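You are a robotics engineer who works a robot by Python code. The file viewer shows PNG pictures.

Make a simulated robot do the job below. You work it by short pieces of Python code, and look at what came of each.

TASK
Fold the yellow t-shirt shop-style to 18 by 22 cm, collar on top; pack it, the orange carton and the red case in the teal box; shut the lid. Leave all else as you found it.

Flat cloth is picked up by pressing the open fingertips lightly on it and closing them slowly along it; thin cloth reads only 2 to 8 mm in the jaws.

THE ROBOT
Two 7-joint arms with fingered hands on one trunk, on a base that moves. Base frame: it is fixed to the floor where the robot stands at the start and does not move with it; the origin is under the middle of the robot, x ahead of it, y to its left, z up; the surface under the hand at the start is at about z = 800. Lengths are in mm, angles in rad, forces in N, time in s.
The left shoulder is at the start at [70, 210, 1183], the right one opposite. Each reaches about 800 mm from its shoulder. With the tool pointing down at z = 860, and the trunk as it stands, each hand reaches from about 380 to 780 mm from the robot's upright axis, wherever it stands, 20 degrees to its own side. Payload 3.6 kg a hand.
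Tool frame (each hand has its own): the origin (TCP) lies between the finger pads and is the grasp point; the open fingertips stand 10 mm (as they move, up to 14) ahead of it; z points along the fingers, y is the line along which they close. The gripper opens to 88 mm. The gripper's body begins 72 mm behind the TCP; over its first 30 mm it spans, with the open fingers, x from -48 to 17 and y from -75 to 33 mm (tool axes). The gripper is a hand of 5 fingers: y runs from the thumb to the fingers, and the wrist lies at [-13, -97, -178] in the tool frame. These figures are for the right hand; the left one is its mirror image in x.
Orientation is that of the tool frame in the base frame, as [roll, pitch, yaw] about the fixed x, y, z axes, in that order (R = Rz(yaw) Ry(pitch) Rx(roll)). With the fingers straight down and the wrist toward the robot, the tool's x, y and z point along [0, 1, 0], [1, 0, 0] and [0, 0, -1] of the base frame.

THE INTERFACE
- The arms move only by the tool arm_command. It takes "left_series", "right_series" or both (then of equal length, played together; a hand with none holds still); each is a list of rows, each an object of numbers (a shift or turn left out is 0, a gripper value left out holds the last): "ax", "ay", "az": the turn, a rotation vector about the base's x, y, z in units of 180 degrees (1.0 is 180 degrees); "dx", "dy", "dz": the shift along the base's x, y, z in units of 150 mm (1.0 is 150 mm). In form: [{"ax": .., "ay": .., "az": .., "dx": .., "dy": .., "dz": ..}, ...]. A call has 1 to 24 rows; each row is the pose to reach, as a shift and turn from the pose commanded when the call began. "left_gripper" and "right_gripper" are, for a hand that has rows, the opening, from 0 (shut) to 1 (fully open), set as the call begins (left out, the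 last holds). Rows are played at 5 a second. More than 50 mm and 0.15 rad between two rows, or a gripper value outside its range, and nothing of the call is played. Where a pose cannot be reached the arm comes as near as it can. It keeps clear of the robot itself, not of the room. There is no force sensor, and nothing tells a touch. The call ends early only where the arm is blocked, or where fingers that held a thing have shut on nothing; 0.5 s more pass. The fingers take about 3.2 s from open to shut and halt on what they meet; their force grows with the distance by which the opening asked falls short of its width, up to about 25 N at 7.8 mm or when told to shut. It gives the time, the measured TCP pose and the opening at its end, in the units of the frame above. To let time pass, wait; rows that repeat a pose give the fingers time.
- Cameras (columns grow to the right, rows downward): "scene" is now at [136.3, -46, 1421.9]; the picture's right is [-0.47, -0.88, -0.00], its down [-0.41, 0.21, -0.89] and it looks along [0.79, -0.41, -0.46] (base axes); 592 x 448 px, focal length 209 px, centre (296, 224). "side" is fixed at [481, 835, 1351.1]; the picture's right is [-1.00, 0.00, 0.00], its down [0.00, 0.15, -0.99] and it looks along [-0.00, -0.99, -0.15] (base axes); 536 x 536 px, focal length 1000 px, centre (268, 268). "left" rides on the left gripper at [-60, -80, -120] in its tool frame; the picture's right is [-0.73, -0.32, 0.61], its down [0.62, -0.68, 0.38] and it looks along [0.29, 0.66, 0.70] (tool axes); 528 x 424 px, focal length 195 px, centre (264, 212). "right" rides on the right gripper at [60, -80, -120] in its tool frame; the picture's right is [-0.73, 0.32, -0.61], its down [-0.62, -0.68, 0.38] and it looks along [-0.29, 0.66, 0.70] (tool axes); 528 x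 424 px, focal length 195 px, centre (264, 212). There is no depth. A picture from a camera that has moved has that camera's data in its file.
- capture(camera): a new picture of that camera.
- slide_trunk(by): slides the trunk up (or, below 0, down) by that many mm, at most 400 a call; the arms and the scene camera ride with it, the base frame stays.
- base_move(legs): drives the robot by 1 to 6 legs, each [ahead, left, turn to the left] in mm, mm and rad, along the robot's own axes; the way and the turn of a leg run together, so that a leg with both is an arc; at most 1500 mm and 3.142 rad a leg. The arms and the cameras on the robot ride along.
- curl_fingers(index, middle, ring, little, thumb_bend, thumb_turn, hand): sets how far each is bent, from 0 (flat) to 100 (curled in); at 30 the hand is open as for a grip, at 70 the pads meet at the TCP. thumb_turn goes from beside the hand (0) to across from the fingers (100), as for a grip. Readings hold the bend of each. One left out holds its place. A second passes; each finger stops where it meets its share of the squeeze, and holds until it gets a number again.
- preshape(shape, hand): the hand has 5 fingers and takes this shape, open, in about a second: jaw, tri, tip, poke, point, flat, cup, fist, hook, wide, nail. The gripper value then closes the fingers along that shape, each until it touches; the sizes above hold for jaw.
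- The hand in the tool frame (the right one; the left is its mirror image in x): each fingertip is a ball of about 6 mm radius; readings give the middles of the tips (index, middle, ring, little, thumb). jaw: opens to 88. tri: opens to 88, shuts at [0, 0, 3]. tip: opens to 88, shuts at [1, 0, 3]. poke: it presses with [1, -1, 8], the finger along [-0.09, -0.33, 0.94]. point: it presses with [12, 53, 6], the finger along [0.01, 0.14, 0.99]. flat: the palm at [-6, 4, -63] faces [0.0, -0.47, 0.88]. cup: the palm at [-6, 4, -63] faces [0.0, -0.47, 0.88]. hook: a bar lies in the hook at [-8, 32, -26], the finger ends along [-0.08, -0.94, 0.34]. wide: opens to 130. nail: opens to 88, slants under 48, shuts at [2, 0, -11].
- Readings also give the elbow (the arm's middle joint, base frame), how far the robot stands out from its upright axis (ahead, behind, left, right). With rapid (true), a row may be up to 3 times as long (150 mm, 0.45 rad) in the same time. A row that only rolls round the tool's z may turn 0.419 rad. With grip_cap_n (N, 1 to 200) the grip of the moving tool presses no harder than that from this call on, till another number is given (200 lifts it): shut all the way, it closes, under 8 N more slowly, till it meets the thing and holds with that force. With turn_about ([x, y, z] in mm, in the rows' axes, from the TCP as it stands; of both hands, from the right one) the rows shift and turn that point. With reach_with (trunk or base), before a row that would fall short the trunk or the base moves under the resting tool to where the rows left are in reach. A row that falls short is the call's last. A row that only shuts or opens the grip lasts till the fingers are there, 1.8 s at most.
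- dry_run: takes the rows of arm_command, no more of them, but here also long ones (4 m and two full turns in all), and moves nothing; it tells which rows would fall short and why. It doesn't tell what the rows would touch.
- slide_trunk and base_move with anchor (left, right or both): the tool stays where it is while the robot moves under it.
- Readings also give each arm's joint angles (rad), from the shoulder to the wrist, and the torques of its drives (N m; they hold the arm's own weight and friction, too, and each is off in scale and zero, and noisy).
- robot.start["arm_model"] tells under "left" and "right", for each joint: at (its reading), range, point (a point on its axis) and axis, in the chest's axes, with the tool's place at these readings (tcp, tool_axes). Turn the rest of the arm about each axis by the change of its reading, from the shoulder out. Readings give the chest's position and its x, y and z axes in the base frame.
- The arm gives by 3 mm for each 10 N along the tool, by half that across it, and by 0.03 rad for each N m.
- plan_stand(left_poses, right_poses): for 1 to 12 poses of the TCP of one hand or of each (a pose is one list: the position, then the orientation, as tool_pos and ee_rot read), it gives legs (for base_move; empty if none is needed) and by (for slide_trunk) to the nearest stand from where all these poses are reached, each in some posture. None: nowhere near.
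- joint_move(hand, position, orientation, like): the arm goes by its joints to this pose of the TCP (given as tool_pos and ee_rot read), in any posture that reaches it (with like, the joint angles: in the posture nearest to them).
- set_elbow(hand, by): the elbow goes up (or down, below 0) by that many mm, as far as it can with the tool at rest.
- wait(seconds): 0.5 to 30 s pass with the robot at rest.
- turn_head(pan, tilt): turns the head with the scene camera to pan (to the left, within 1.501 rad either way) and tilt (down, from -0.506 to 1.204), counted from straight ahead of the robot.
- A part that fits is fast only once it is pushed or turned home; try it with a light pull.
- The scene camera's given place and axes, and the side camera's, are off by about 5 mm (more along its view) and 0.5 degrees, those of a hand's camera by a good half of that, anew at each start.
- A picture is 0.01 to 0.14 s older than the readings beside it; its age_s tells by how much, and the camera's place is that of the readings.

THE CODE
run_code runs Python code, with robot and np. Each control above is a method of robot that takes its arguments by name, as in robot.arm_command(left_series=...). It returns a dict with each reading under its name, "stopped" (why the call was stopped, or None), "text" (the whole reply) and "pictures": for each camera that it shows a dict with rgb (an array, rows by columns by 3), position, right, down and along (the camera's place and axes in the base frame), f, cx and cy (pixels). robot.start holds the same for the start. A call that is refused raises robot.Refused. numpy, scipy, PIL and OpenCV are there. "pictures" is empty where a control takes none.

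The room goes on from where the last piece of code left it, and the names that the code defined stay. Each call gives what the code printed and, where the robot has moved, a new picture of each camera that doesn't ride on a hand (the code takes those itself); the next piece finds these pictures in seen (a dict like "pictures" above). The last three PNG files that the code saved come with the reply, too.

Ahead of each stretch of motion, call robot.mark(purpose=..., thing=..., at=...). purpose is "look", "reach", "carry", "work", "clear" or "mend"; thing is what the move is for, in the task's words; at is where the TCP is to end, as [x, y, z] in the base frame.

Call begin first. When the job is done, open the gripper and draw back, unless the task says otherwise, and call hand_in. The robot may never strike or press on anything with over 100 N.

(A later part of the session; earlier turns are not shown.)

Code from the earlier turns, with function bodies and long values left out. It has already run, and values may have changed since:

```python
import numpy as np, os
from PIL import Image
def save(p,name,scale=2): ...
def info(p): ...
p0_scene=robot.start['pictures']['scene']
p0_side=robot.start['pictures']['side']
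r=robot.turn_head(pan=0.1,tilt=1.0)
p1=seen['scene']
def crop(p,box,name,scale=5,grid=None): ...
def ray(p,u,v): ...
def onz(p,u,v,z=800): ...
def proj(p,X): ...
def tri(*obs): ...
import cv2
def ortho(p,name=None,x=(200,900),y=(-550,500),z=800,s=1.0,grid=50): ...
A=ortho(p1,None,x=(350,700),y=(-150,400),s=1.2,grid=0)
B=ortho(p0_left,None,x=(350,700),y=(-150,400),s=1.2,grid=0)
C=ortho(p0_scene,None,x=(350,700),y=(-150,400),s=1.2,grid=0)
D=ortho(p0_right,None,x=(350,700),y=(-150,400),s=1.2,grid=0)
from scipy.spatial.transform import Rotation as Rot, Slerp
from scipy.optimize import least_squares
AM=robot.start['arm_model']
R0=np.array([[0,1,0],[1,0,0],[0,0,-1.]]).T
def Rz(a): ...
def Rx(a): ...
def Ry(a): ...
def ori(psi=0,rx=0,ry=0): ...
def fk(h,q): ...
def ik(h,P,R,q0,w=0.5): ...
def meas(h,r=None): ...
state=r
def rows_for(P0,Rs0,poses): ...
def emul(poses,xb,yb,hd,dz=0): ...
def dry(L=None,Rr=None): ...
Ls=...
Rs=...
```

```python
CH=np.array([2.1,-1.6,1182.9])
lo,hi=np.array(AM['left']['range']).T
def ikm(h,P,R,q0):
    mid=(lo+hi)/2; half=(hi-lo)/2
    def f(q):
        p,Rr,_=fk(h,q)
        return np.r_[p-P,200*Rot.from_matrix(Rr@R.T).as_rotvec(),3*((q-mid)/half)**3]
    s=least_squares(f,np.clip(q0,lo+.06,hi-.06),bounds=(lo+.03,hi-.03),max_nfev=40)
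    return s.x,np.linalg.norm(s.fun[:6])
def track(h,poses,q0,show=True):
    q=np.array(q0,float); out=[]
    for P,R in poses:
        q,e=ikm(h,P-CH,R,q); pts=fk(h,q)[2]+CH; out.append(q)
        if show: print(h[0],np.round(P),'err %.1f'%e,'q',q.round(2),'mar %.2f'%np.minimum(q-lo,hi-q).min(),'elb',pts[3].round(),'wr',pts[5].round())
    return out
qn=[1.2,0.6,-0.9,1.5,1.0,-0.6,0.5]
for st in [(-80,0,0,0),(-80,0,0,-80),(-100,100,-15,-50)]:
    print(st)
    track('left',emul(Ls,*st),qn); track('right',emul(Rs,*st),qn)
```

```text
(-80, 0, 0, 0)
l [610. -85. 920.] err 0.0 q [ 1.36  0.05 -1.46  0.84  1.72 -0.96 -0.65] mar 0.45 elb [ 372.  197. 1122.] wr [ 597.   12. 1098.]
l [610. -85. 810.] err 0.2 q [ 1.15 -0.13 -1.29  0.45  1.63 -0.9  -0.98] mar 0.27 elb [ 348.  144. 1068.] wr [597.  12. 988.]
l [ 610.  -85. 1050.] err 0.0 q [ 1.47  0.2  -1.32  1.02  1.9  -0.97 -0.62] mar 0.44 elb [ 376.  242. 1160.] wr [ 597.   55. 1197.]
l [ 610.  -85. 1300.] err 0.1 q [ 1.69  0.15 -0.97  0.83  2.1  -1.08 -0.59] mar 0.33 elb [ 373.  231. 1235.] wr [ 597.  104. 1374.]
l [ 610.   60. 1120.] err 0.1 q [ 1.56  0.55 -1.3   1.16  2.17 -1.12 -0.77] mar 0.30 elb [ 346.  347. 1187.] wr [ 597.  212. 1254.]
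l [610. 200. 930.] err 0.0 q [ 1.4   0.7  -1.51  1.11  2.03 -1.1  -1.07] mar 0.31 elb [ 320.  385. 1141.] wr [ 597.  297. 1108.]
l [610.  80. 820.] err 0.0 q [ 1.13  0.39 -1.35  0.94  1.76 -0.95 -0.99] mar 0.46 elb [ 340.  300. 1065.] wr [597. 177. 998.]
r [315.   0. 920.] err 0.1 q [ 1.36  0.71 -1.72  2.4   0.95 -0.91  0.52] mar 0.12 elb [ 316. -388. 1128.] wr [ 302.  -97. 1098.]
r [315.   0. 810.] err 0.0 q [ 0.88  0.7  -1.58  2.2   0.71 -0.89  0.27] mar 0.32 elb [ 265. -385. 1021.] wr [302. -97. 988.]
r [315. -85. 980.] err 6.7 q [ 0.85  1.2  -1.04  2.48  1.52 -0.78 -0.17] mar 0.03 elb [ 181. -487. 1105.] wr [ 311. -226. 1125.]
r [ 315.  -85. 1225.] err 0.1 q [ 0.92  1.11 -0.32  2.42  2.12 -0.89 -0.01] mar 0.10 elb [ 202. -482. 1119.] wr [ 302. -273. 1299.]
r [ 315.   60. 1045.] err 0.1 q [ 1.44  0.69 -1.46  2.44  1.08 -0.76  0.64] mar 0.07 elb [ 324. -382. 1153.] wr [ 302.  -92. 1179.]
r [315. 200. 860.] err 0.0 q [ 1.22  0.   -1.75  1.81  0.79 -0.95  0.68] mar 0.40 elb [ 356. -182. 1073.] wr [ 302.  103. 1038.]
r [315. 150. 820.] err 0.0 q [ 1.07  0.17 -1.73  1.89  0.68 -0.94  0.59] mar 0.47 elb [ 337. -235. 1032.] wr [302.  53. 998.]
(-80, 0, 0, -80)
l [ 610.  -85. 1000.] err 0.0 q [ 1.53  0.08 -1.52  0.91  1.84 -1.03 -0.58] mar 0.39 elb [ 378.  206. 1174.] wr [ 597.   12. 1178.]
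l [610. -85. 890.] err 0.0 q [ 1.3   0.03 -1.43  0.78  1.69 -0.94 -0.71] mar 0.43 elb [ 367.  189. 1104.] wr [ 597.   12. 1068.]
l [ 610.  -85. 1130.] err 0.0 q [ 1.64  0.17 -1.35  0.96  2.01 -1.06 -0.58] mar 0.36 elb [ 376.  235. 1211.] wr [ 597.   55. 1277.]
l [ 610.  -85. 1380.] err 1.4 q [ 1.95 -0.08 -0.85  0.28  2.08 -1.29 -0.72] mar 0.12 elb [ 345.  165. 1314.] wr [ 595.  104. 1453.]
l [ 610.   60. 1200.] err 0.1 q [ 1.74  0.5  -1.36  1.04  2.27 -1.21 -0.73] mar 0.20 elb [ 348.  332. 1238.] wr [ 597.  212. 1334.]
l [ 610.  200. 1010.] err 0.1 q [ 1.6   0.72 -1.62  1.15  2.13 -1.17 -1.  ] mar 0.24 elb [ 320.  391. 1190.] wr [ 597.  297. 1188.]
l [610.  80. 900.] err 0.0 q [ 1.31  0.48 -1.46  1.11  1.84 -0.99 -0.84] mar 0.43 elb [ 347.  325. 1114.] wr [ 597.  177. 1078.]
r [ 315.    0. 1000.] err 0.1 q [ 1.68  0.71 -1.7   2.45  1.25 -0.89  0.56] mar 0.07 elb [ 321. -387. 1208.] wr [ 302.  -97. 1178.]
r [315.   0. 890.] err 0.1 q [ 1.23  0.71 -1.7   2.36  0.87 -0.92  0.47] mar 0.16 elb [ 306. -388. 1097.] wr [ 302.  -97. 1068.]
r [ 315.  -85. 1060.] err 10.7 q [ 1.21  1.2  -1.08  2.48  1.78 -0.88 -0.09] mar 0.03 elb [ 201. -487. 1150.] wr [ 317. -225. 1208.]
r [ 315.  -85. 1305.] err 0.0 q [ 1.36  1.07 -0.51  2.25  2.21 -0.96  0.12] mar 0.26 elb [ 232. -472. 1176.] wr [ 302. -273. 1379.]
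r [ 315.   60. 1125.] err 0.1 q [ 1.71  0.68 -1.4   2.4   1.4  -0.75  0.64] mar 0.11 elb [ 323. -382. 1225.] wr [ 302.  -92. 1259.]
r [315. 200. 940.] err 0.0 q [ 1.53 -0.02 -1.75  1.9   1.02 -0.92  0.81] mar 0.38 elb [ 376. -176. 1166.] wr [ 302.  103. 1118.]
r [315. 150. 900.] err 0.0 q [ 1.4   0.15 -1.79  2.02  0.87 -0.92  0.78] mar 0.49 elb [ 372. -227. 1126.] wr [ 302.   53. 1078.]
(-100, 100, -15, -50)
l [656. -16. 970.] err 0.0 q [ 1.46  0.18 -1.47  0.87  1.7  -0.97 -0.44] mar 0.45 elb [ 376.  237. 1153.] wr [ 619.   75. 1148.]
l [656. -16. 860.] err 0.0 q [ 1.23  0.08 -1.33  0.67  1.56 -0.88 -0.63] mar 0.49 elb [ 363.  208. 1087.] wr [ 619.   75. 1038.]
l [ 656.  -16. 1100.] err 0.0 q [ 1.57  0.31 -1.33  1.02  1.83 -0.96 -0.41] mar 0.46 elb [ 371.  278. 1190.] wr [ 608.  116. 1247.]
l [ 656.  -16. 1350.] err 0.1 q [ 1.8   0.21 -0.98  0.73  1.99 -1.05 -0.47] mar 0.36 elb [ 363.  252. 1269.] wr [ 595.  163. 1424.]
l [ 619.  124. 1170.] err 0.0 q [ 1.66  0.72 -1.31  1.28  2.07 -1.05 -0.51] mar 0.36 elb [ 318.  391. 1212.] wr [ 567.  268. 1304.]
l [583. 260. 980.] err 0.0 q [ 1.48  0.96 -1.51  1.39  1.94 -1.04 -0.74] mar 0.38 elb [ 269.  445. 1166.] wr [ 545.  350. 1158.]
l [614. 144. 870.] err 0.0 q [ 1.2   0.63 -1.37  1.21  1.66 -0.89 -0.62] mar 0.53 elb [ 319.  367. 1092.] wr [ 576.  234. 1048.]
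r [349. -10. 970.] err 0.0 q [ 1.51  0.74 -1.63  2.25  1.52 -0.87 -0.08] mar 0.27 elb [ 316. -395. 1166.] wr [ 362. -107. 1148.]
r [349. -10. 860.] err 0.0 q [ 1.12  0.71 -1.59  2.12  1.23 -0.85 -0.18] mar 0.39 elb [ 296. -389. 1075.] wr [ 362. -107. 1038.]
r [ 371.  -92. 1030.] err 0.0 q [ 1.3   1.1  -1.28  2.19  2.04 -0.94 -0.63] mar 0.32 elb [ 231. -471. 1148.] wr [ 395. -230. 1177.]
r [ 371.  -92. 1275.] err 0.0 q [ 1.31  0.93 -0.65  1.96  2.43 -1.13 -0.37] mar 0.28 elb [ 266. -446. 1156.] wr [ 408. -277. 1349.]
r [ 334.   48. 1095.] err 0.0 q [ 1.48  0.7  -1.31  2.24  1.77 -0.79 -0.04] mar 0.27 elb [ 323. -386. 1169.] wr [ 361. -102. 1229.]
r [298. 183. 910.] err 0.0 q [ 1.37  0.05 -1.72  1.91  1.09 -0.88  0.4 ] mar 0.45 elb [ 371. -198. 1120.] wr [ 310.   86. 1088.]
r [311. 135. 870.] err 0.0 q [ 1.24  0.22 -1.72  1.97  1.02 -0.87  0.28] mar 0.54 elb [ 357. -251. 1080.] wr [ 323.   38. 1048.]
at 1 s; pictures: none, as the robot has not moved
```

```python
def wrist(h,P,R): return np.array(P,float)+R@np.array([13 if h=='left' else -13,-97,-178.])
c=140
PL=[([525,-75,815],ori(-70)),([525,-110,1100],ori(-65,-20)),([525,-120,1320],ori(-65,-45)),([525,c+90,930],ori(-75)),([525,c-20,820],ori(-75)),([525,c-200,815],ori(-70)),([525,c+20,820],ori(-75,-25)),
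    ([240,c+60,815],ori(-35)),([420,c+60,990],ori(-30)),([600,c+60,825],ori(-25))]
PR=[([235,0,815],ori(80)),([235,-110,1030],ori(90,10)),([235,-120,1250],ori(90,30)),([235,c+90,860],ori(80)),([235,c+50,820],ori(80)),([235,c-130,815],ori(80)),([235,c-50,820],ori(80,-20)),
    ([240,c-60,815],ori(35)),([420,c-60,990],ori(30)),([600,c-60,825],ori(25))]
res=[]
for xb in range(-150,-30,10):
  for yb in range(-20,130,10):
    for hd in range(-16,5,2):
      for dz in range(-120,61,20):
        m=1e9
        for h,PP,s in (('left',PL,1),('right',PR,-1)):
            S=np.array([xb,yb,1183+dz])+Rz(hd)@np.array([70,210*s,0])
            W=globals().setdefault('_W'+h,None)
            if W is None: W=globals()['_W'+h]=np.array([wrist(h,*p) for p in PP])
            d=np.linalg.norm(W-S,axis=1); m=min(m,(d-262).min(),(603-d).min())
        res.append((round(m,1),xb,yb,hd,dz))
res.sort(reverse=True); print(res[:12]); print([x for x in res if x[3]==0][:5])
st=res[0][1:]
track('left',emul(PL,*st),qn); track('right',emul(PR,*st),qn);
```

```text
[(np.float64(14.1), -40, 110, -8, 60), (np.float64(12.8), -40, 100, -8, 60), (np.float64(12.2), -40, 100, -6, 60), (np.float64(12.0), -40, 120, -10, 60), (np.float64(11.8), -40, 120, -8, 60), (np.float64(11.8), -40, 90, -8, 60), (np.float64(10.2), -50, 90, -6, 60), (np.float64(9.8), -40, 110, -6, 60), (np.float64(9.8), -40, 110, -10, 60), (np.float64(9.2), -40, 80, -8, 60), (np.float64(9.2), -60, 80, -4, 40), (np.float64(9.2), -60, 70, -4, 40)]
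[(np.float64(2.2), -80, 40, 0, 20), (np.float64(1.9), -80, 30, 0, 20), (np.float64(1.0), -70, 60, 0, 20), (np.float64(0.2), -80, 20, 0, 0), (np.float64(0.2), -90, 40, 0, 0)]
l [ 585. -105.  755.] err 0.1 q [ 1.01 -0.09 -1.34  0.64  1.34 -0.7  -0.52] mar 0.31 elb [ 331.  155. 1029.] wr [551. -13. 933.]
l [ 590. -139. 1040.] err 0.0 q [ 1.41  0.2  -1.35  1.28  1.44 -0.74  0.09] mar 0.60 elb [ 374.  242. 1142.] wr [ 540.    4. 1175.]
l [ 592. -149. 1260.] err 0.0 q [ 1.56  0.2  -1.08  1.27  1.63 -0.66  0.1 ] mar 0.60 elb [ 376.  247. 1193.] wr [ 536.   37. 1320.]
l [543. 197. 870.] err 0.0 q [ 1.14  0.9  -1.37  1.52  1.73 -0.89 -0.74] mar 0.52 elb [ 266.  433. 1099.] wr [ 517.  292. 1048.]
l [558.  89. 760.] err 0.0 q [ 0.92  0.52 -1.28  1.22  1.47 -0.79 -0.7 ] mar 0.62 elb [ 298.  338. 1020.] wr [532. 183. 938.]
l [583. -90. 755.] err 0.0 q [ 1.   -0.02 -1.34  0.74  1.31 -0.71 -0.48] mar 0.38 elb [ 332.  176. 1024.] wr [549.   2. 933.]
l [553. 128. 760.] err 0.0 q [ 0.6   0.52 -0.75  1.06  1.9  -0.94 -1.37] mar 0.48 elb [244. 345. 967.] wr [517. 288. 880.]
l [265. 128. 755.] err 0.1 q [-0.11  0.95 -0.97  2.38 -0.1  -1.02  0.86] mar 0.13 elb [ 64. 445. 984.] wr [184. 183. 933.]
l [443. 153. 930.] err 0.1 q [ 1.29  1.07 -1.55  2.3   0.79 -1.1   1.  ] mar 0.21 elb [ 236.  466. 1136.] wr [ 358.  201. 1108.]
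l [621. 178. 765.] err 0.0 q [ 0.9   0.59 -1.23  1.24  0.79 -0.74  0.46] mar 0.68 elb [ 288.  358. 1023.] wr [532. 219. 943.]
r [288. -71. 755.] err 0.0 q [ 0.57  0.89 -1.38  2.13  0.97 -0.78 -0.4 ] mar 0.38 elb [ 191. -431. 1005.] wr [ 297. -168.  933.]
r [ 303. -180.  970.] err 0.0 q [ 0.95  1.45 -1.14  2.35  2.08 -0.98 -1.06] mar 0.16 elb [ 130. -511. 1156.] wr [ 333. -303. 1128.]
r [ 304. -189. 1190.] err 0.1 q [ 0.77  1.41 -0.3   2.18  2.68 -1.27 -0.89] mar 0.14 elb [ 130. -512. 1162.] wr [ 341. -359. 1296.]
r [256. 157. 800.] err 0.1 q [ 0.93  0.15 -1.73  1.92  0.69 -0.95  0.35] mar 0.46 elb [ 314. -228.  996.] wr [265.  60. 978.]
r [261. 117. 760.] err 0.0 q [ 0.77  0.29 -1.66  1.92  0.64 -0.91  0.17] mar 0.50 elb [ 279. -271.  966.] wr [270.  20. 938.]
r [286. -61. 755.] err 0.0 q [ 0.58  0.86 -1.4   2.13  0.94 -0.79 -0.36] mar 0.38 elb [ 196. -425. 1001.] wr [ 295. -158.  933.]
r [275.  18. 760.] err 0.0 q [ 1.16  0.32 -1.99  2.04  0.77 -1.05  0.4 ] mar 0.37 elb [ 340. -283. 1053.] wr [275. -13. 960.]
r [281.   9. 755.] err 0.1 q [ 0.34  0.58 -1.37  2.19  0.03 -1.18  0.75] mar 0.23 elb [ 168. -354.  929.] wr [219. -66. 933.]
r [460.  34. 930.] err 0.0 q [ 1.58  0.44 -1.84  2.    0.87 -0.98  1.15] mar 0.43 elb [ 359. -317. 1180.] wr [ 391.  -35. 1108.]
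r [638.  59. 765.] err 0.1 q [ 1.05 -0.06 -1.35  0.63  0.93 -0.65  0.21] mar 0.34 elb [ 337. -164. 1037.] wr [564.  -4. 943.]
at 1 s; pictures: none, as the robot has not moved
```

```python
My=np.diag([1,-1,1.]); Mx=np.diag([-1,1,1.])
def mirror(poses): return [(My@P,My@R@Mx) for P,R in poses]
for st in [(-60,70,-5,30),(-70,70,-6,10),(-80,60,-6,0)]:
    print(st)
    print(' L',dry(emul([([525,-75,950],ori(-70))]+PL[:7],*st)).split('\n')[0])
    print(' L3',dry(emul([([400,c+60,950],ori(-35))]+PL[7:],*st)).split('\n')[0])
    print(' R',dry(mirror(emul([([400,-50,950],ori(60)),([235,0,900],ori(80))]+PR[:7],*st))).split('\n')[0])
    print(' R3',dry(mirror(emul([([400,c-60,950],ori(35))]+PR[7:],*st))).split('\n')[0])
```

```text
(-60, 70, -5, 30)
 L every row is in reach
 L3 every row is in reach
 R every row is in reach
 R3 every row is in reach
(-70, 70, -6, 10)
 L every row is in reach
 L3 every row is in reach
 R left hand would fall short: row 6, 7, 8, 9 (row 6: the arm would meet the robot's body; short by 48.0 mm and 0.052 rad; another posture of the arm reaches the last pose; with reach_with the robot looks for a place from which the rows are in reach)
 R3 every row is in reach
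(-80, 60, -6, 0)
 L every row is in reach
 L3 every row is in reach
 R left hand would fall short: row 6, 7, 8, 9 (row 6: the arm would meet the robot's body; short by 52.0 mm and 0.052 rad; another posture of the arm reaches the last pose; with reach_with the robot looks for a place from which the rows are in reach)
 R3 left hand would fall short: row 4 (row 4: the arm is stretched; short by 5.0 mm and 0.0 rad; the last pose is in reach with the trunk moved by -50.0 mm; with reach_with the robot looks for a place from which the rows are in reach)
at 1 s; pictures: scene, side
```

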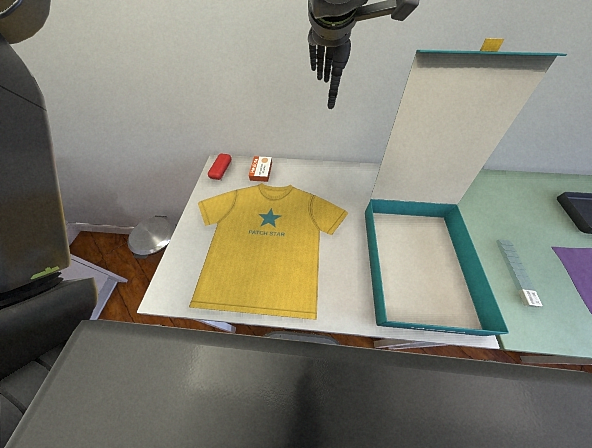

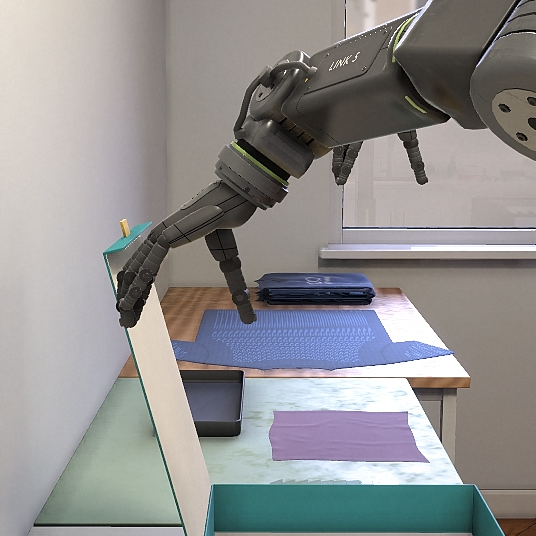

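```python
LOG=[]   # all pictures with robot state for calibration
LOG+= [('scene',p0_scene),('scene',p1),('left',p0_left),('right',p0_right),('side',p0_side)]
def brief(r):
    print('t',r['time'],'stopped',r['stopped'],'base',r['robot x, y, heading'],'chest',r['chest position'])
    for h in ('left','right'):
        print(' ',h,r[h+'_tool_pos'],np.round(r[h+'_ee_rot'],3).tolist(),'open',r[h+'_opening'],'q',r[h+'_joint angles'],'tq',r[h+'_joint torques'])
robot.mark(purpose="reach",thing="yellow t-shirt",at=[240,-10,1000])
state=robot.base_move(legs=[[-68,82,-0.087]]); brief(state)
state=robot.slide_trunk(by=30); brief(state)
xb,yb,hd=state['robot x, y, heading']
tgt=(np.array([250,-20,1000.]),ori(75))
q=track('right',emul([tgt],xb,yb,np.degrees(hd),30),qn)[0]
state=robot.joint_move(hand='right',position=tgt[0].tolist(),orientation=Rot.from_matrix(tgt[1]).as_euler('xyz').tolist(),like=[float(a) for a in q]); brief(state)
S={}
def snap(tag,cams=('left','right','scene')):
    out={}
    for c_ in cams:
        rr=robot.capture(camera=c_); p=rr['pictures'][c_]; p=dict(p); p['cam']=c_; p['state']={k:v for k,v in rr.items() if k not in('pictures','text')}
        out[c_]=p
    S[tag]=out; return out
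o=snap('a'); save(o['left'],'left.png'); save(o['right'],'right.png')
```

```text
t 3.5 stopped None base [-64.2, 85.3, -0.086] chest [-62.5, 83.9, 1182.9]
  left [481.9, 26.3, 1178.9] [-3.138, -0.003, 1.482] open 87.7 q [2.3, 0.234, -1.965, 1.553, 1.665, -1.199, 1.283] tq [14.83, 2.61, 4.48, -3.97, -0.46, 0.12, 0.25]
  right [239.9, -354.0, 1274.7] [-3.138, -0.002, 1.484] open 87.7 q [0.67, 2.318, -0.216, 1.946, 2.251, -1.189, 0.143] tq [1.4, 7.26, 4.99, -3.37, -0.02, 0.48, 0.05]
t 4.6 stopped None base [-64.2, 85.3, -0.086] chest [-62.4, 84.1, 1212.8]
  left [482.0, 26.7, 1208.2] [-3.138, -0.003, 1.482] open 87.7 q [2.299, 0.236, -1.967, 1.553, 1.665, -1.199, 1.283] tq [14.91, 2.7, 4.79, -4.03, -0.42, 0.08, 0.26]
  right [240.1, -353.7, 1304.6] [-3.138, -0.002, 1.484] open 87.7 q [0.668, 2.316, -0.215, 1.944, 2.25, -1.19, 0.145] tq [1.51, 7.39, 4.72, -3.78, -0.05, 0.46, -0.02]
r [322. -78. 970.] err 0.1 q [ 1.44  1.04 -1.58  2.47  1.4  -0.9   0.05] mar 0.04 elb [ 249. -460. 1159.] wr [ 318. -176. 1148.]
t 7.9 stopped None base [-64.2, 85.3, -0.086] chest [-61.6, 84.8, 1213.0]
  left [482.1, 26.7, 1208.6] [-3.138, -0.003, 1.482] open 87.7 q [2.3, 0.234, -1.965, 1.555, 1.665, -1.199, 1.285] tq [14.38, 2.09, 4.4, -4.4, -0.4, 0.09, 0.21]
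  right [250.1, -19.9, 999.8] [3.138, -0.002, 2.882] open 87.7 q [1.393, 1.04, -1.531, 2.477, 1.396, -0.922, 0.047] tq [8.42, 1.2, 5.47, 0.88, 0.03, 0.49, -0.02]
at 8 s; pictures: scene, side, left.png, right.png
```

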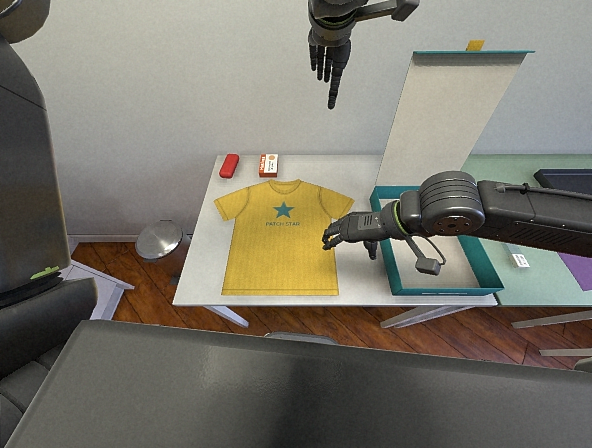

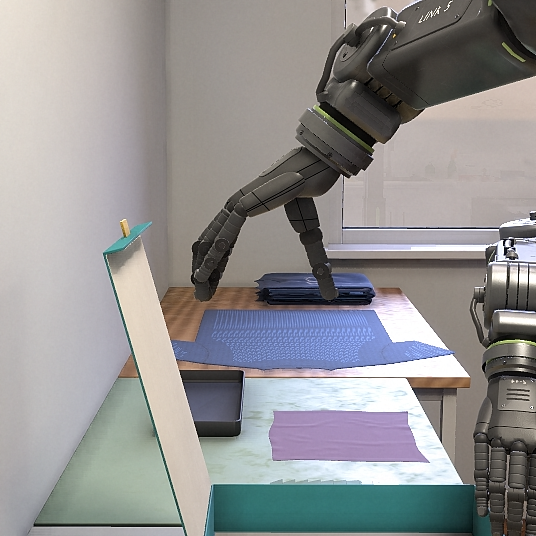

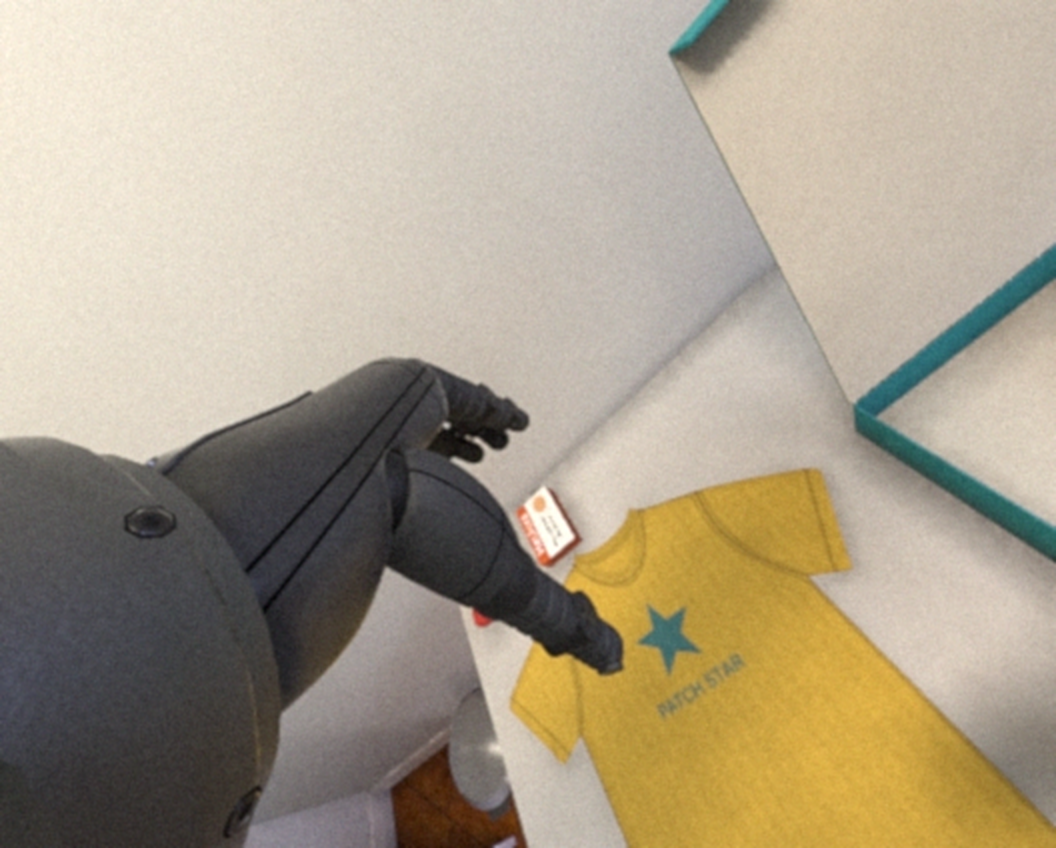

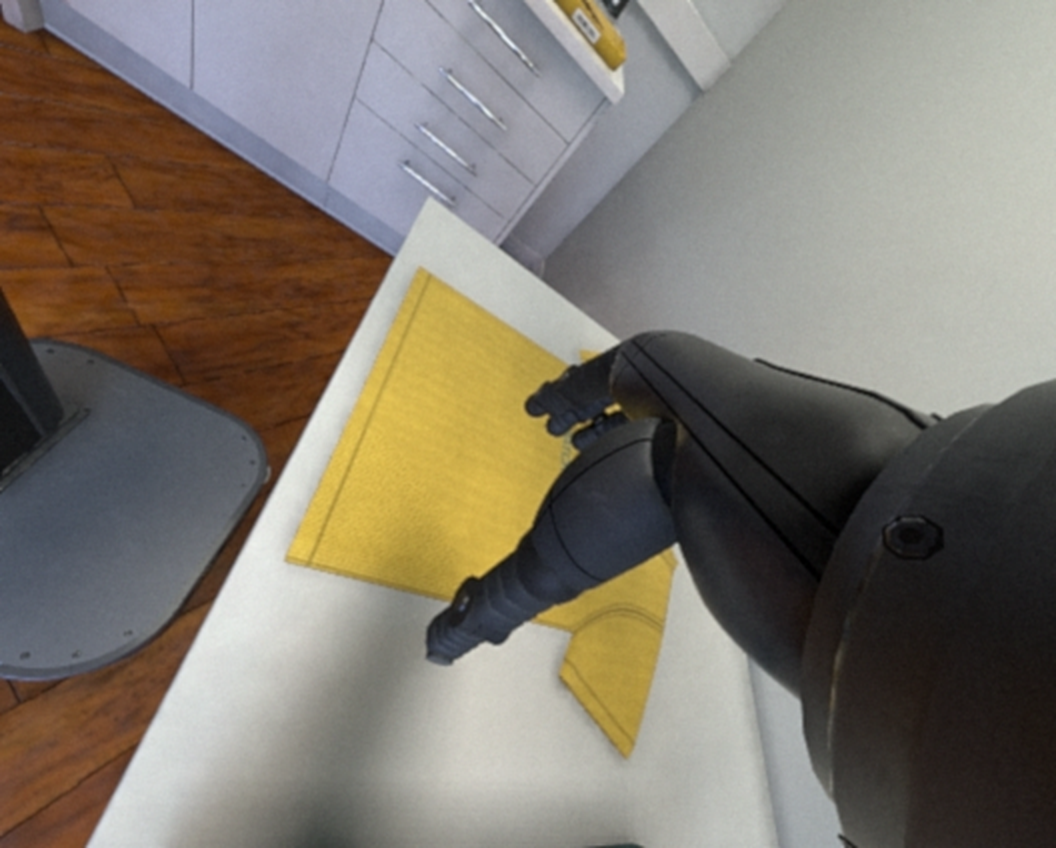

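```python
from scipy.interpolate import PchipInterpolator
CMD={h:meas(h) for h in ('left','right')}
def sync(hs=('left','right')):
    for h in hs: CMD[h]=meas(h)
def build(way,v=40,w=0.12,ease=True,nmin=1):
    # way: {hand:[(P,R),...]} equal lengths; returns {hand:[(P,R) rows]}
    hs=list(way); W={h:[CMD[h]]+[(np.array(P,float),R) for P,R in way[h]] for h in hs}; n=len(W[hs[0]])
    seg=[max(max(np.linalg.norm(W[h][i+1][0]-W[h][i][0])/v,Rot.from_matrix(W[h][i+1][1]@W[h][i][1].T).magnitude()/w,1e-3) for h in hs) for i in range(n-1)]
    T=np.r_[0,np.cumsum(seg)]
    F={h:(PchipInterpolator(T,np.array([p for p,_ in W[h]])),Slerp(T,Rot.from_matrix([R for _,R in W[h]]))) for h in hs}
    N=max(nmin,int(np.ceil(T[-1]+(1 if ease and T[-1]>2 else 0))))
    while True:
        st=np.ones(N)
        if ease and N>=4: st[0]=st[-1]=0.5
        ts=np.minimum(np.cumsum(st)/st.sum()*T[-1],T[-1])
        out={h:[(F[h][0](t),F[h][1](t).as_matrix()) for t in ts] for h in hs}
        ok=True
        for h in hs:
            L=[CMD[h]]+out[h]
            for a,b in zip(L,L[1:]):
                if np.linalg.norm(a[0]-b[0])>49 or Rot.from_matrix(a[1]@b[1].T).magnitude()>0.147: ok=False
        if ok: return out
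        N+=1
def play(rows,gl=None,gr=None,check=True,show=True,**kw):
    global state
    n=len(next(iter(rows.values())))
    for i in range(0,n,24):
        a={h+'_series':rows_for(*CMD[h],rows[h][i:i+24]) for h in rows}
        if check:
            t=robot.dry_run(**a)['text']
            if 'every row is in reach' not in t or 'fall short' in t:
                print('DRY:',t); raise RuntimeError('not in reach')
        if gl is not None and 'left' in rows: a['left_gripper']=float(gl)
        if gr is not None and 'right' in rows: a['right_gripper']=float(gr)
        state=robot.arm_command(**a,**kw)
        if state['stopped']:
            brief(state); print(state['text'][:600]); sync(rows.keys()); raise RuntimeError('stopped')
        for h in rows: CMD[h]=rows[h][min(i+24,n)-1]
    if show: brief(state)
    return state
def move(L=None,R=None,gl=None,gr=None,v=40,w=0.12,nmin=1,ease=True,**kw):
    way={}
    if L: way['left']=L
    if R: way['right']=R
    return play(build(way,v,w,ease,nmin),gl,gr,**kw)
robot.mark(purpose="reach",thing="yellow t-shirt",at=[528,-78,900])
move(L=[([528,-78,900],ori(-70))],R=[([235,0,900],ori(80))],gl=0.5,gr=0.5)
print(state['left_fingertips'],state['right_fingertips'])
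o=snap('b'); save(o['left'],'left.png'); save(o['right'],'right.png')
```

```text
t 10.8 stopped None base [-64.2, 85.3, -0.086] chest [-61.2, 84.7, 1213.1]
  left [527.5, -77.6, 900.0] [3.14, 0.004, 0.347] open 43.7 q [1.398, 0.002, -1.768, 0.869, 1.805, -0.689, -0.387] tq [18.35, -1.13, 4.42, 0.21, 0.09, 0.4, 0.27]
  right [234.9, -0.0, 900.6] [-3.135, 0.0, 2.965] open 43.7 q [1.157, 0.934, -1.676, 2.379, 1.073, -0.817, 0.009] tq [8.57, 2.12, 4.96, 2.69, 0.07, 0.5, -0.02]
[[-4.9, 28.2, 3.9], [9.1, 27.5, 3.9], [22.7, 28.8, -0.4], [35.8, 29.9, -9.6], [0.0, -27.9, 1.7]] [[5.4, 28.7, 3.3], [-9.1, 28.0, 2.5], [-22.9, 29.5, -0.4], [-36.1, 29.4, -10.4], [0.5, -28.4, 1.2]]
at 11 s; pictures: scene, side, left.png, right.png
```

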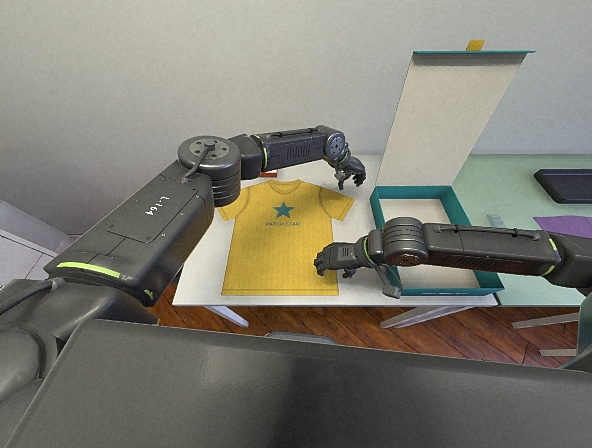

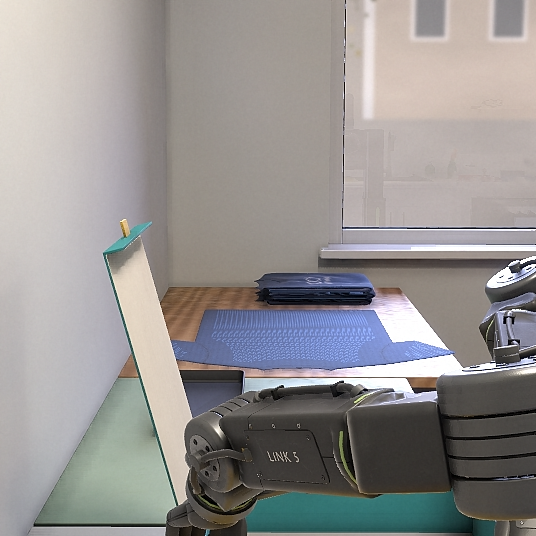

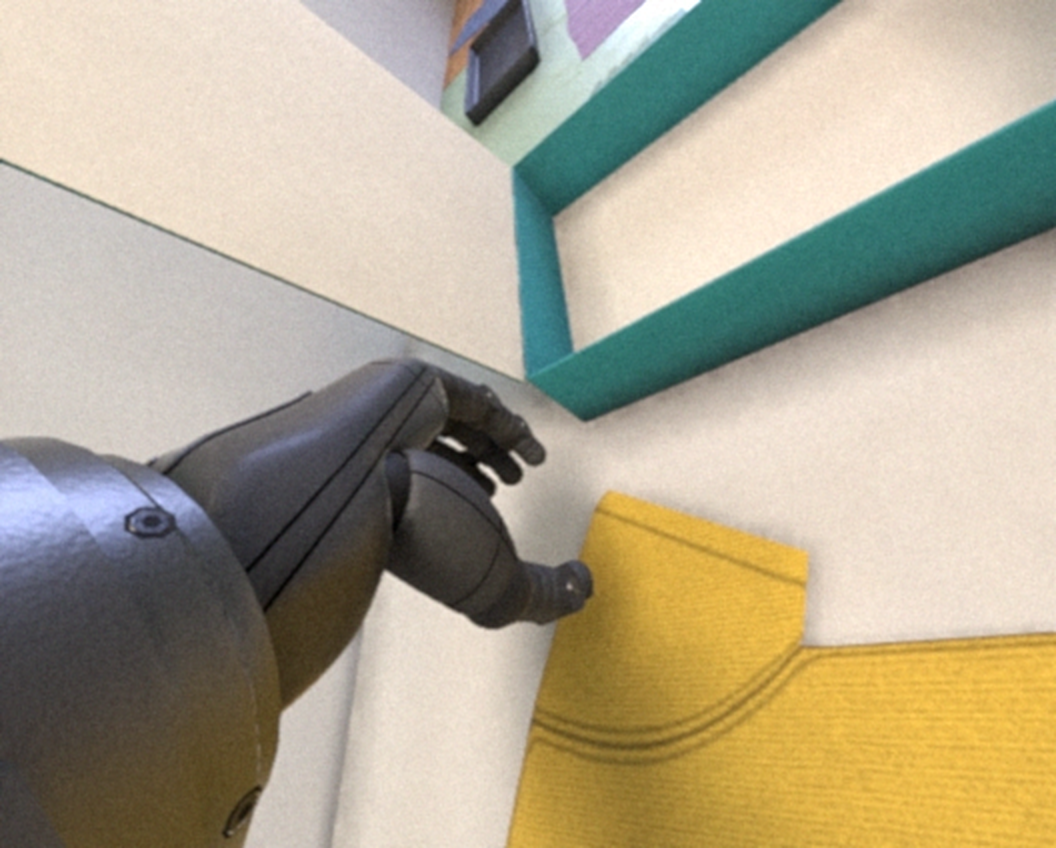

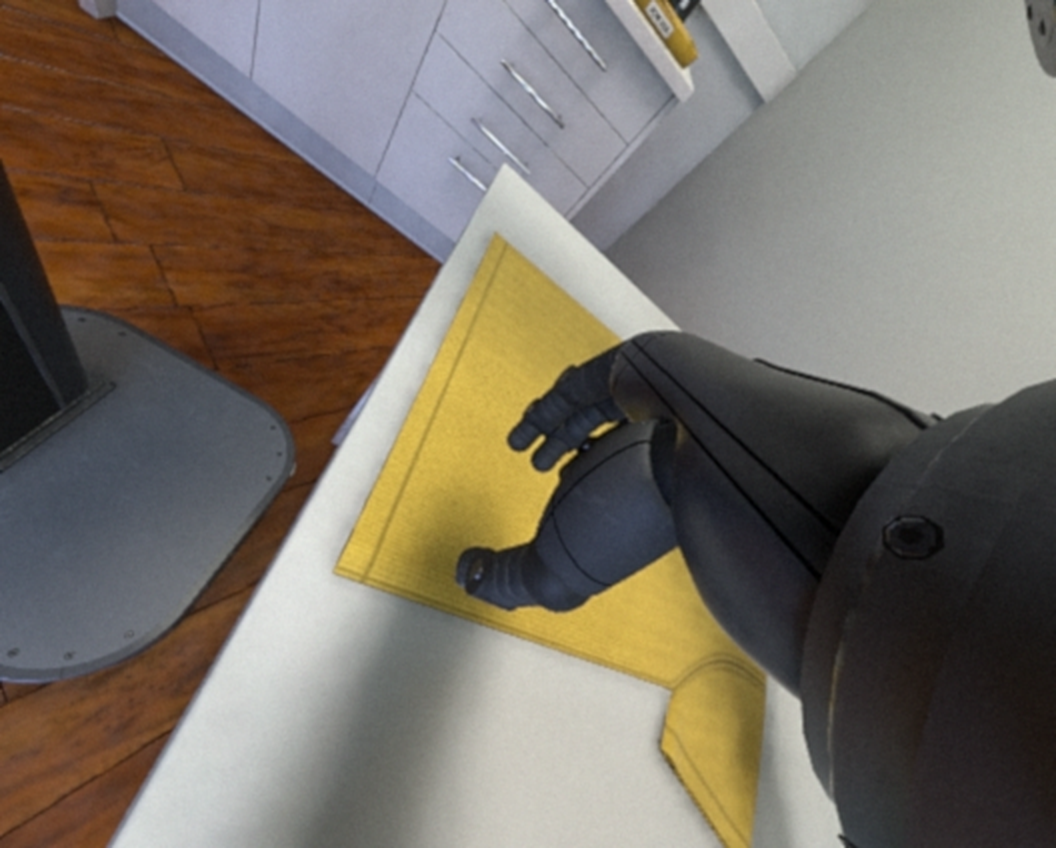

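```python
from scipy import ndimage as ndi
for p,c_ in ((p0_scene,'scene'),(p1,'scene'),(p0_left,'left'),(p0_right,'right'),(p0_side,'side')): p['cam']=c_
def yel(p):
    a=np.asarray(p['rgb']).astype(float); a=cv2.GaussianBlur(a,(0,0),0.6)
    s=(np.minimum(a[...,0],a[...,1]*1.25)-a[...,2])/(a[...,0]+12)
    g=a[...,1]/(a[...,0]+1)
    return s,g,a
def contour(p,thr=0.36):
    s,g,a=yel(p); k=4
    su=cv2.resize(s*((g>0.62)&(g<1.02)),None,fx=k,fy=k,interpolation=cv2.INTER_LINEAR)
    m=(su>thr).astype(np.uint8)
    cs,_=cv2.findContours(m,cv2.RETR_EXTERNAL,cv2.CHAIN_APPROX_NONE)
    pts=np.vstack([c_[:,0,:] for c_ in cs if cv2.contourArea(c_)>k*k*300]); pts=(pts+0.5)/k
    dark=ndi.binary_dilation(a.max(-1)<95,iterations=3)
    H,W=s.shape
    ok=(pts[:,0]>3)&(pts[:,0]<W-3)&(pts[:,1]>3)&(pts[:,1]<H-3); pts=pts[ok]
    return pts[~dark[pts[:,1].astype(int),pts[:,0].astype(int)]][::8]
def corr(p,x):
    M=np.array([p['right'],p['down'],p['along']]).T; M2=M@Rot.from_rotvec(x[3:6]).as_matrix()
    q=dict(p); q['position']=np.array(p['position'])+M@x[:3]; q['right'],q['down'],q['along']=M2.T; return q
def back(p,uv,z):
    d=np.array(p['along'])+np.outer((uv[:,0]-p['cx'])/p['f'],p['right'])+np.outer((uv[:,1]-p['cy'])/p['f'],p['down'])
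    o=np.array(p['position']); return o+d*((z-o[2])/d[:,2])[:,None]
views=[p0_scene,p1,p0_left,p0_right,S['a']['left'],S['a']['right'],S['a']['scene'],S['b']['left'],S['b']['right'],S['b']['scene']]
CT=[contour(p) for p in views]
poly0=np.array([[211,-37],[478,-36],[462,-75],[552,-128],[620,-3],[652,66],[661,80],[644,110],[644,160],[659,188],[650,198],[616,275],[547,392],[456,336],[473,298],[207,296]],float)
def segd(uv,pl):
    a=pl; b=np.roll(pl,-1,0); ab=b-a
    t=np.clip(((uv[:,None]-a)*ab).sum(-1)/(ab*ab).sum(-1),0,1); d=uv[:,None]-(a+t[...,None]*ab)
    n=np.linalg.norm(d,axis=-1); i=n.argmin(1); r=np.arange(len(uv))
    return n[r,i]*np.sign(ab[i,0]*d[r,i,1]-ab[i,1]*d[r,i,0]),i
CT=[ct[np.abs(segd(back(p,ct,808)[:,:2],poly0)[0])<22] for p,ct in zip(views,CT)]
print([len(c_) for c_ in CT])
PT={'BLT':[(p1,371,198.7),(p0_left,452.5,240.5),(p0_scene,273.5,319),(p0_right,124.5,170),(S['a']['left'],427.5,201.5),(S['b']['left'],263.5,189.5)],
    'BRT':[(p1,457,204),(p0_scene,340.5,290),(p0_right,206,229.5),(p0_side,211,484.5),(S['b']['left'],256.5,83)],
    'FRT':[(p1,508.5,332.5),(p0_scene,438,391),(p0_right,106.5,372.5),(p0_side,476,484.5)],
    'LTR':[(p1,566.5,54.5),(p0_scene,334.5,189.5),(p0_right,298,142),(p0_side,151.5,222)],
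    'LTL':[(p0_left,358,19.5),(S['a']['left'],335,26.5),(p0_side,102.5,253.5)],
    'TC':[(p1,137,312),(S['a']['right'],215,98.5),(S['b']['right'],252,81.5)]}
cams=['scene','left','right','side']; names=list(PT)
X0=np.r_[np.zeros(24),808,poly0.ravel(),np.concatenate([tri(*PT[n])[0] for n in names]),np.zeros(3)]
sig=np.concatenate([[4,4,7,.007,.007,.007],[2.2,2.2,4,.004,.004,.004],[2.2,2.2,4,.004,.004,.004],[4,4,7,.007,.007,.007]])
def unpack(X):
    return {c_:X[6*i:6*i+6] for i,c_ in enumerate(cams)},X[24],X[25:57].reshape(-1,2),dict(zip(names,X[57:57+3*len(names)].reshape(-1,3))),X[-3:]
def resid(X):
    cal,z,pl,pts,bias=unpack(X); out=[X[:24]/sig,(pl-poly0).ravel()/40,bias/0.4]
    for p,ct in zip(views,CT):
        q=corr(p,cal[p['cam']]); B=back(q,ct,z); d,i=segd(B[:,:2],pl)
        e=np.roll(pl,-1,0)-pl; e/=np.linalg.norm(e,axis=1)[:,None]; e3=np.c_[e[i],np.zeros(len(i))]; n3=np.c_[-e[i,1],e[i,0],np.zeros(len(i))]
        tu=proj(q,B+e3)-ct; nu=proj(q,B+n3)-ct; sc=np.abs(tu[:,0]*nu[:,1]-tu[:,1]*nu[:,0])/np.linalg.norm(tu,axis=1)
        out.append((d*sc-bias[cams.index(p['cam'])])/0.6*np.sqrt(25/len(ct)))
    for n in names:
        for p,u,v in PT[n]: out.append((proj(corr(p,cal[p['cam']]),pts[n])-[u,v])/0.8)
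    return np.concatenate(out)
sol=least_squares(resid,X0,loss='soft_l1',f_scale=1.0,x_scale=np.r_[sig,np.full(len(X0)-27,5.),.3,.3,.3],max_nfev=40)
CAL,ZT,POLY,PTS,bias=unpack(sol.x); cov=np.linalg.inv(sol.jac.T@sol.jac)
print('z',ZT,np.sqrt(cov[24,24]),'cost',sol.cost,bias)
for c_ in cams: print(c_,CAL[c_][:3].round(1),np.degrees(CAL[c_][3:]).round(2))
print(POLY.round(1).tolist()); print({k:v.round(1).tolist() for k,v in PTS.items()})
def C_(p,cam=None): return corr(p,CAL[cam or p['cam']])
import PIL.ImageDraw as ID
im=Image.new('RGB',(1300,1100),'white'); d=ID.Draw(im)
col=['red','orange','green','blue','cyan','magenta','brown','black','purple','gray']
for p,ct,cc in zip(views,CT,col):
    for b in back(C_(p),ct,ZT): d.ellipse([(450-b[1])*2-1,(700-b[0])*2-1,(450-b[1])*2+1,(700-b[0])*2+1],fill=cc)
im.save('o.png')
```

```text
[169, 256, 217, 114, 227, 222, 211, 205, 257, 197]
z 800.0371352594892 1.8214826714717254 cost 28.555384316980685 [0.17867695 0.04036173 0.50155578]
scene [-6.2  3.6  1. ] [-0.24 -0.16  0.34]
left [-1.6 -4.2  0.9] [ 0.17 -0.08 -0.05]
right [1.2 1.7 5.8] [-0.08  0.23  0.06]
side [0.8 1.9 9.4] [-0.01 -0.06 -0.11]
[[204.2, -28.1], [466.9, -27.5], [450.9, -64.6], [545.9, -122.9], [602.1, -23.5], [640.0, 71.1], [650.3, 85.0], [637.6, 112.5], [636.3, 160.2], [650.3, 194.9], [639.8, 206.0], [600.9, 301.1], [541.9, 401.6], [449.9, 344.1], [464.8, 304.4], [202.8, 303.1]]
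{'BLT': [553.1, -176.9, 866.9], 'BRT': [553.9, -432.8, 868.0], 'FRT': [207.1, -432.1, 869.1], 'LTR': [627.7, -430.4, 1215.9], 'LTL': [647.2, -173.5, 1210.1], 'TC': [178.6, 434.1, 798.1]}
at 11 s; pictures: o.png
```

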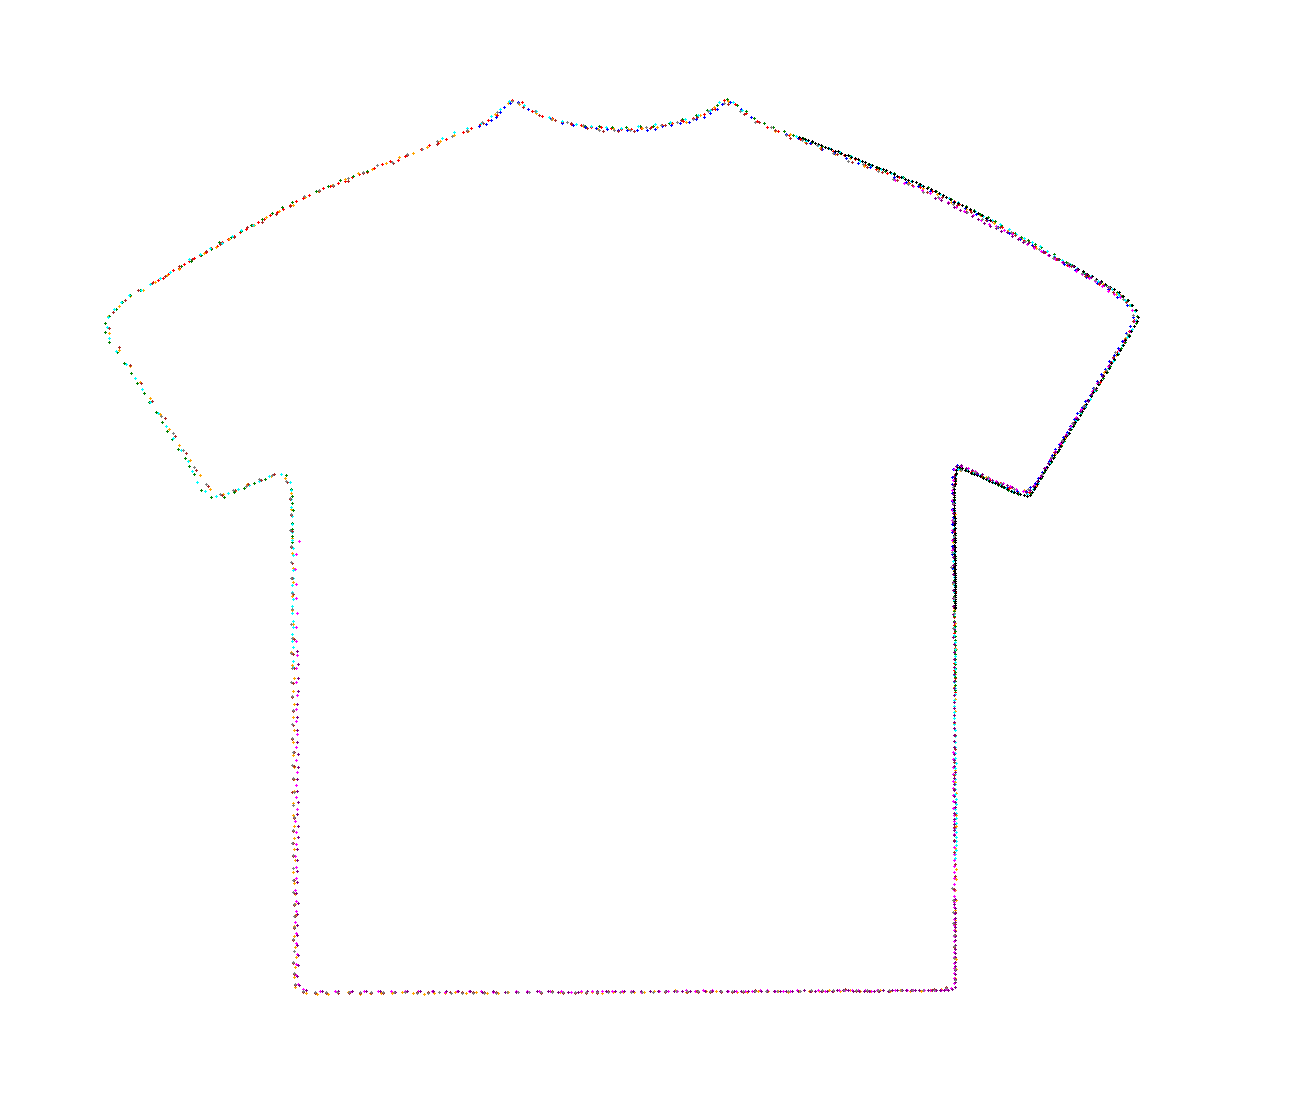

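```python
def lev(R,a=1.5): return R@Rx(-a)   # thumb a little lower
def tips(h,r=None):
    r=r or state; P,R=meas(h,r); return (P+np.array(r[h+'_fingertips'])@R.T).round(1)
print((lev(ori(80))@np.array([[0,-28,1.5],[5,28,3.5]]).T).T)
robot.mark(purpose="reach",thing="yellow t-shirt",at=[527,-74,810])
move(L=[([527,-74,822],lev(ori(-70))),([527,-74,810],lev(ori(-70)))],R=[([226,10,822],lev(ori(80))),([226,10,810],lev(ori(80)))],v=22)
print(tips('left').tolist(),tips('right').tolist(),state['left_bend'],state['right_bend'])
o=snap('c'); crop(o['left'],(200,170,400,370),'left.png',4); crop(o['right'],(140,170,340,370),'right.png',4)
```

```text
[[ -4.85366447 -27.52649906  -2.23244054]
 [ -0.0476464   28.52363626  -2.76584608]]
t 12.5 stopped None base [-64.2, 85.3, -0.086] chest [-61.9, 84.7, 1213.1]
  left [526.9, -74.2, 810.5] [3.115, 0.0, 0.346] open 44.0 q [1.154, -0.11, -1.597, 0.557, 1.758, -0.651, -0.693] tq [14.91, -2.59, 2.0, 1.49, 0.1, 0.09, 0.19]
  right [225.7, 9.9, 811.1] [3.121, 0.0, 2.965] open 43.7 q [0.967, 0.859, -1.772, 2.19, 0.846, -0.641, -0.01] tq [6.64, 1.65, 3.83, 2.84, 0.0, 0.36, 0.06]
[[531.9, -102.5, 807.4], [544.8, -97.1, 807.3], [558.0, -93.6, 811.7], [570.6, -89.9, 820.9], [518.8, -48.4, 807.3]] [[225.4, 39.2, 808.4], [239.6, 35.9, 809.2], [253.4, 34.9, 812.1], [266.4, 32.3, 822.1], [220.2, -17.9, 809.3]] [50.0, 50.0, 50.0, 50.0, 50.0, 100.0] [50.0, 50.0, 50.0, 50.0, 50.0, 100.0]
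at 13 s; pictures: scene, side, left.png, right.png
```

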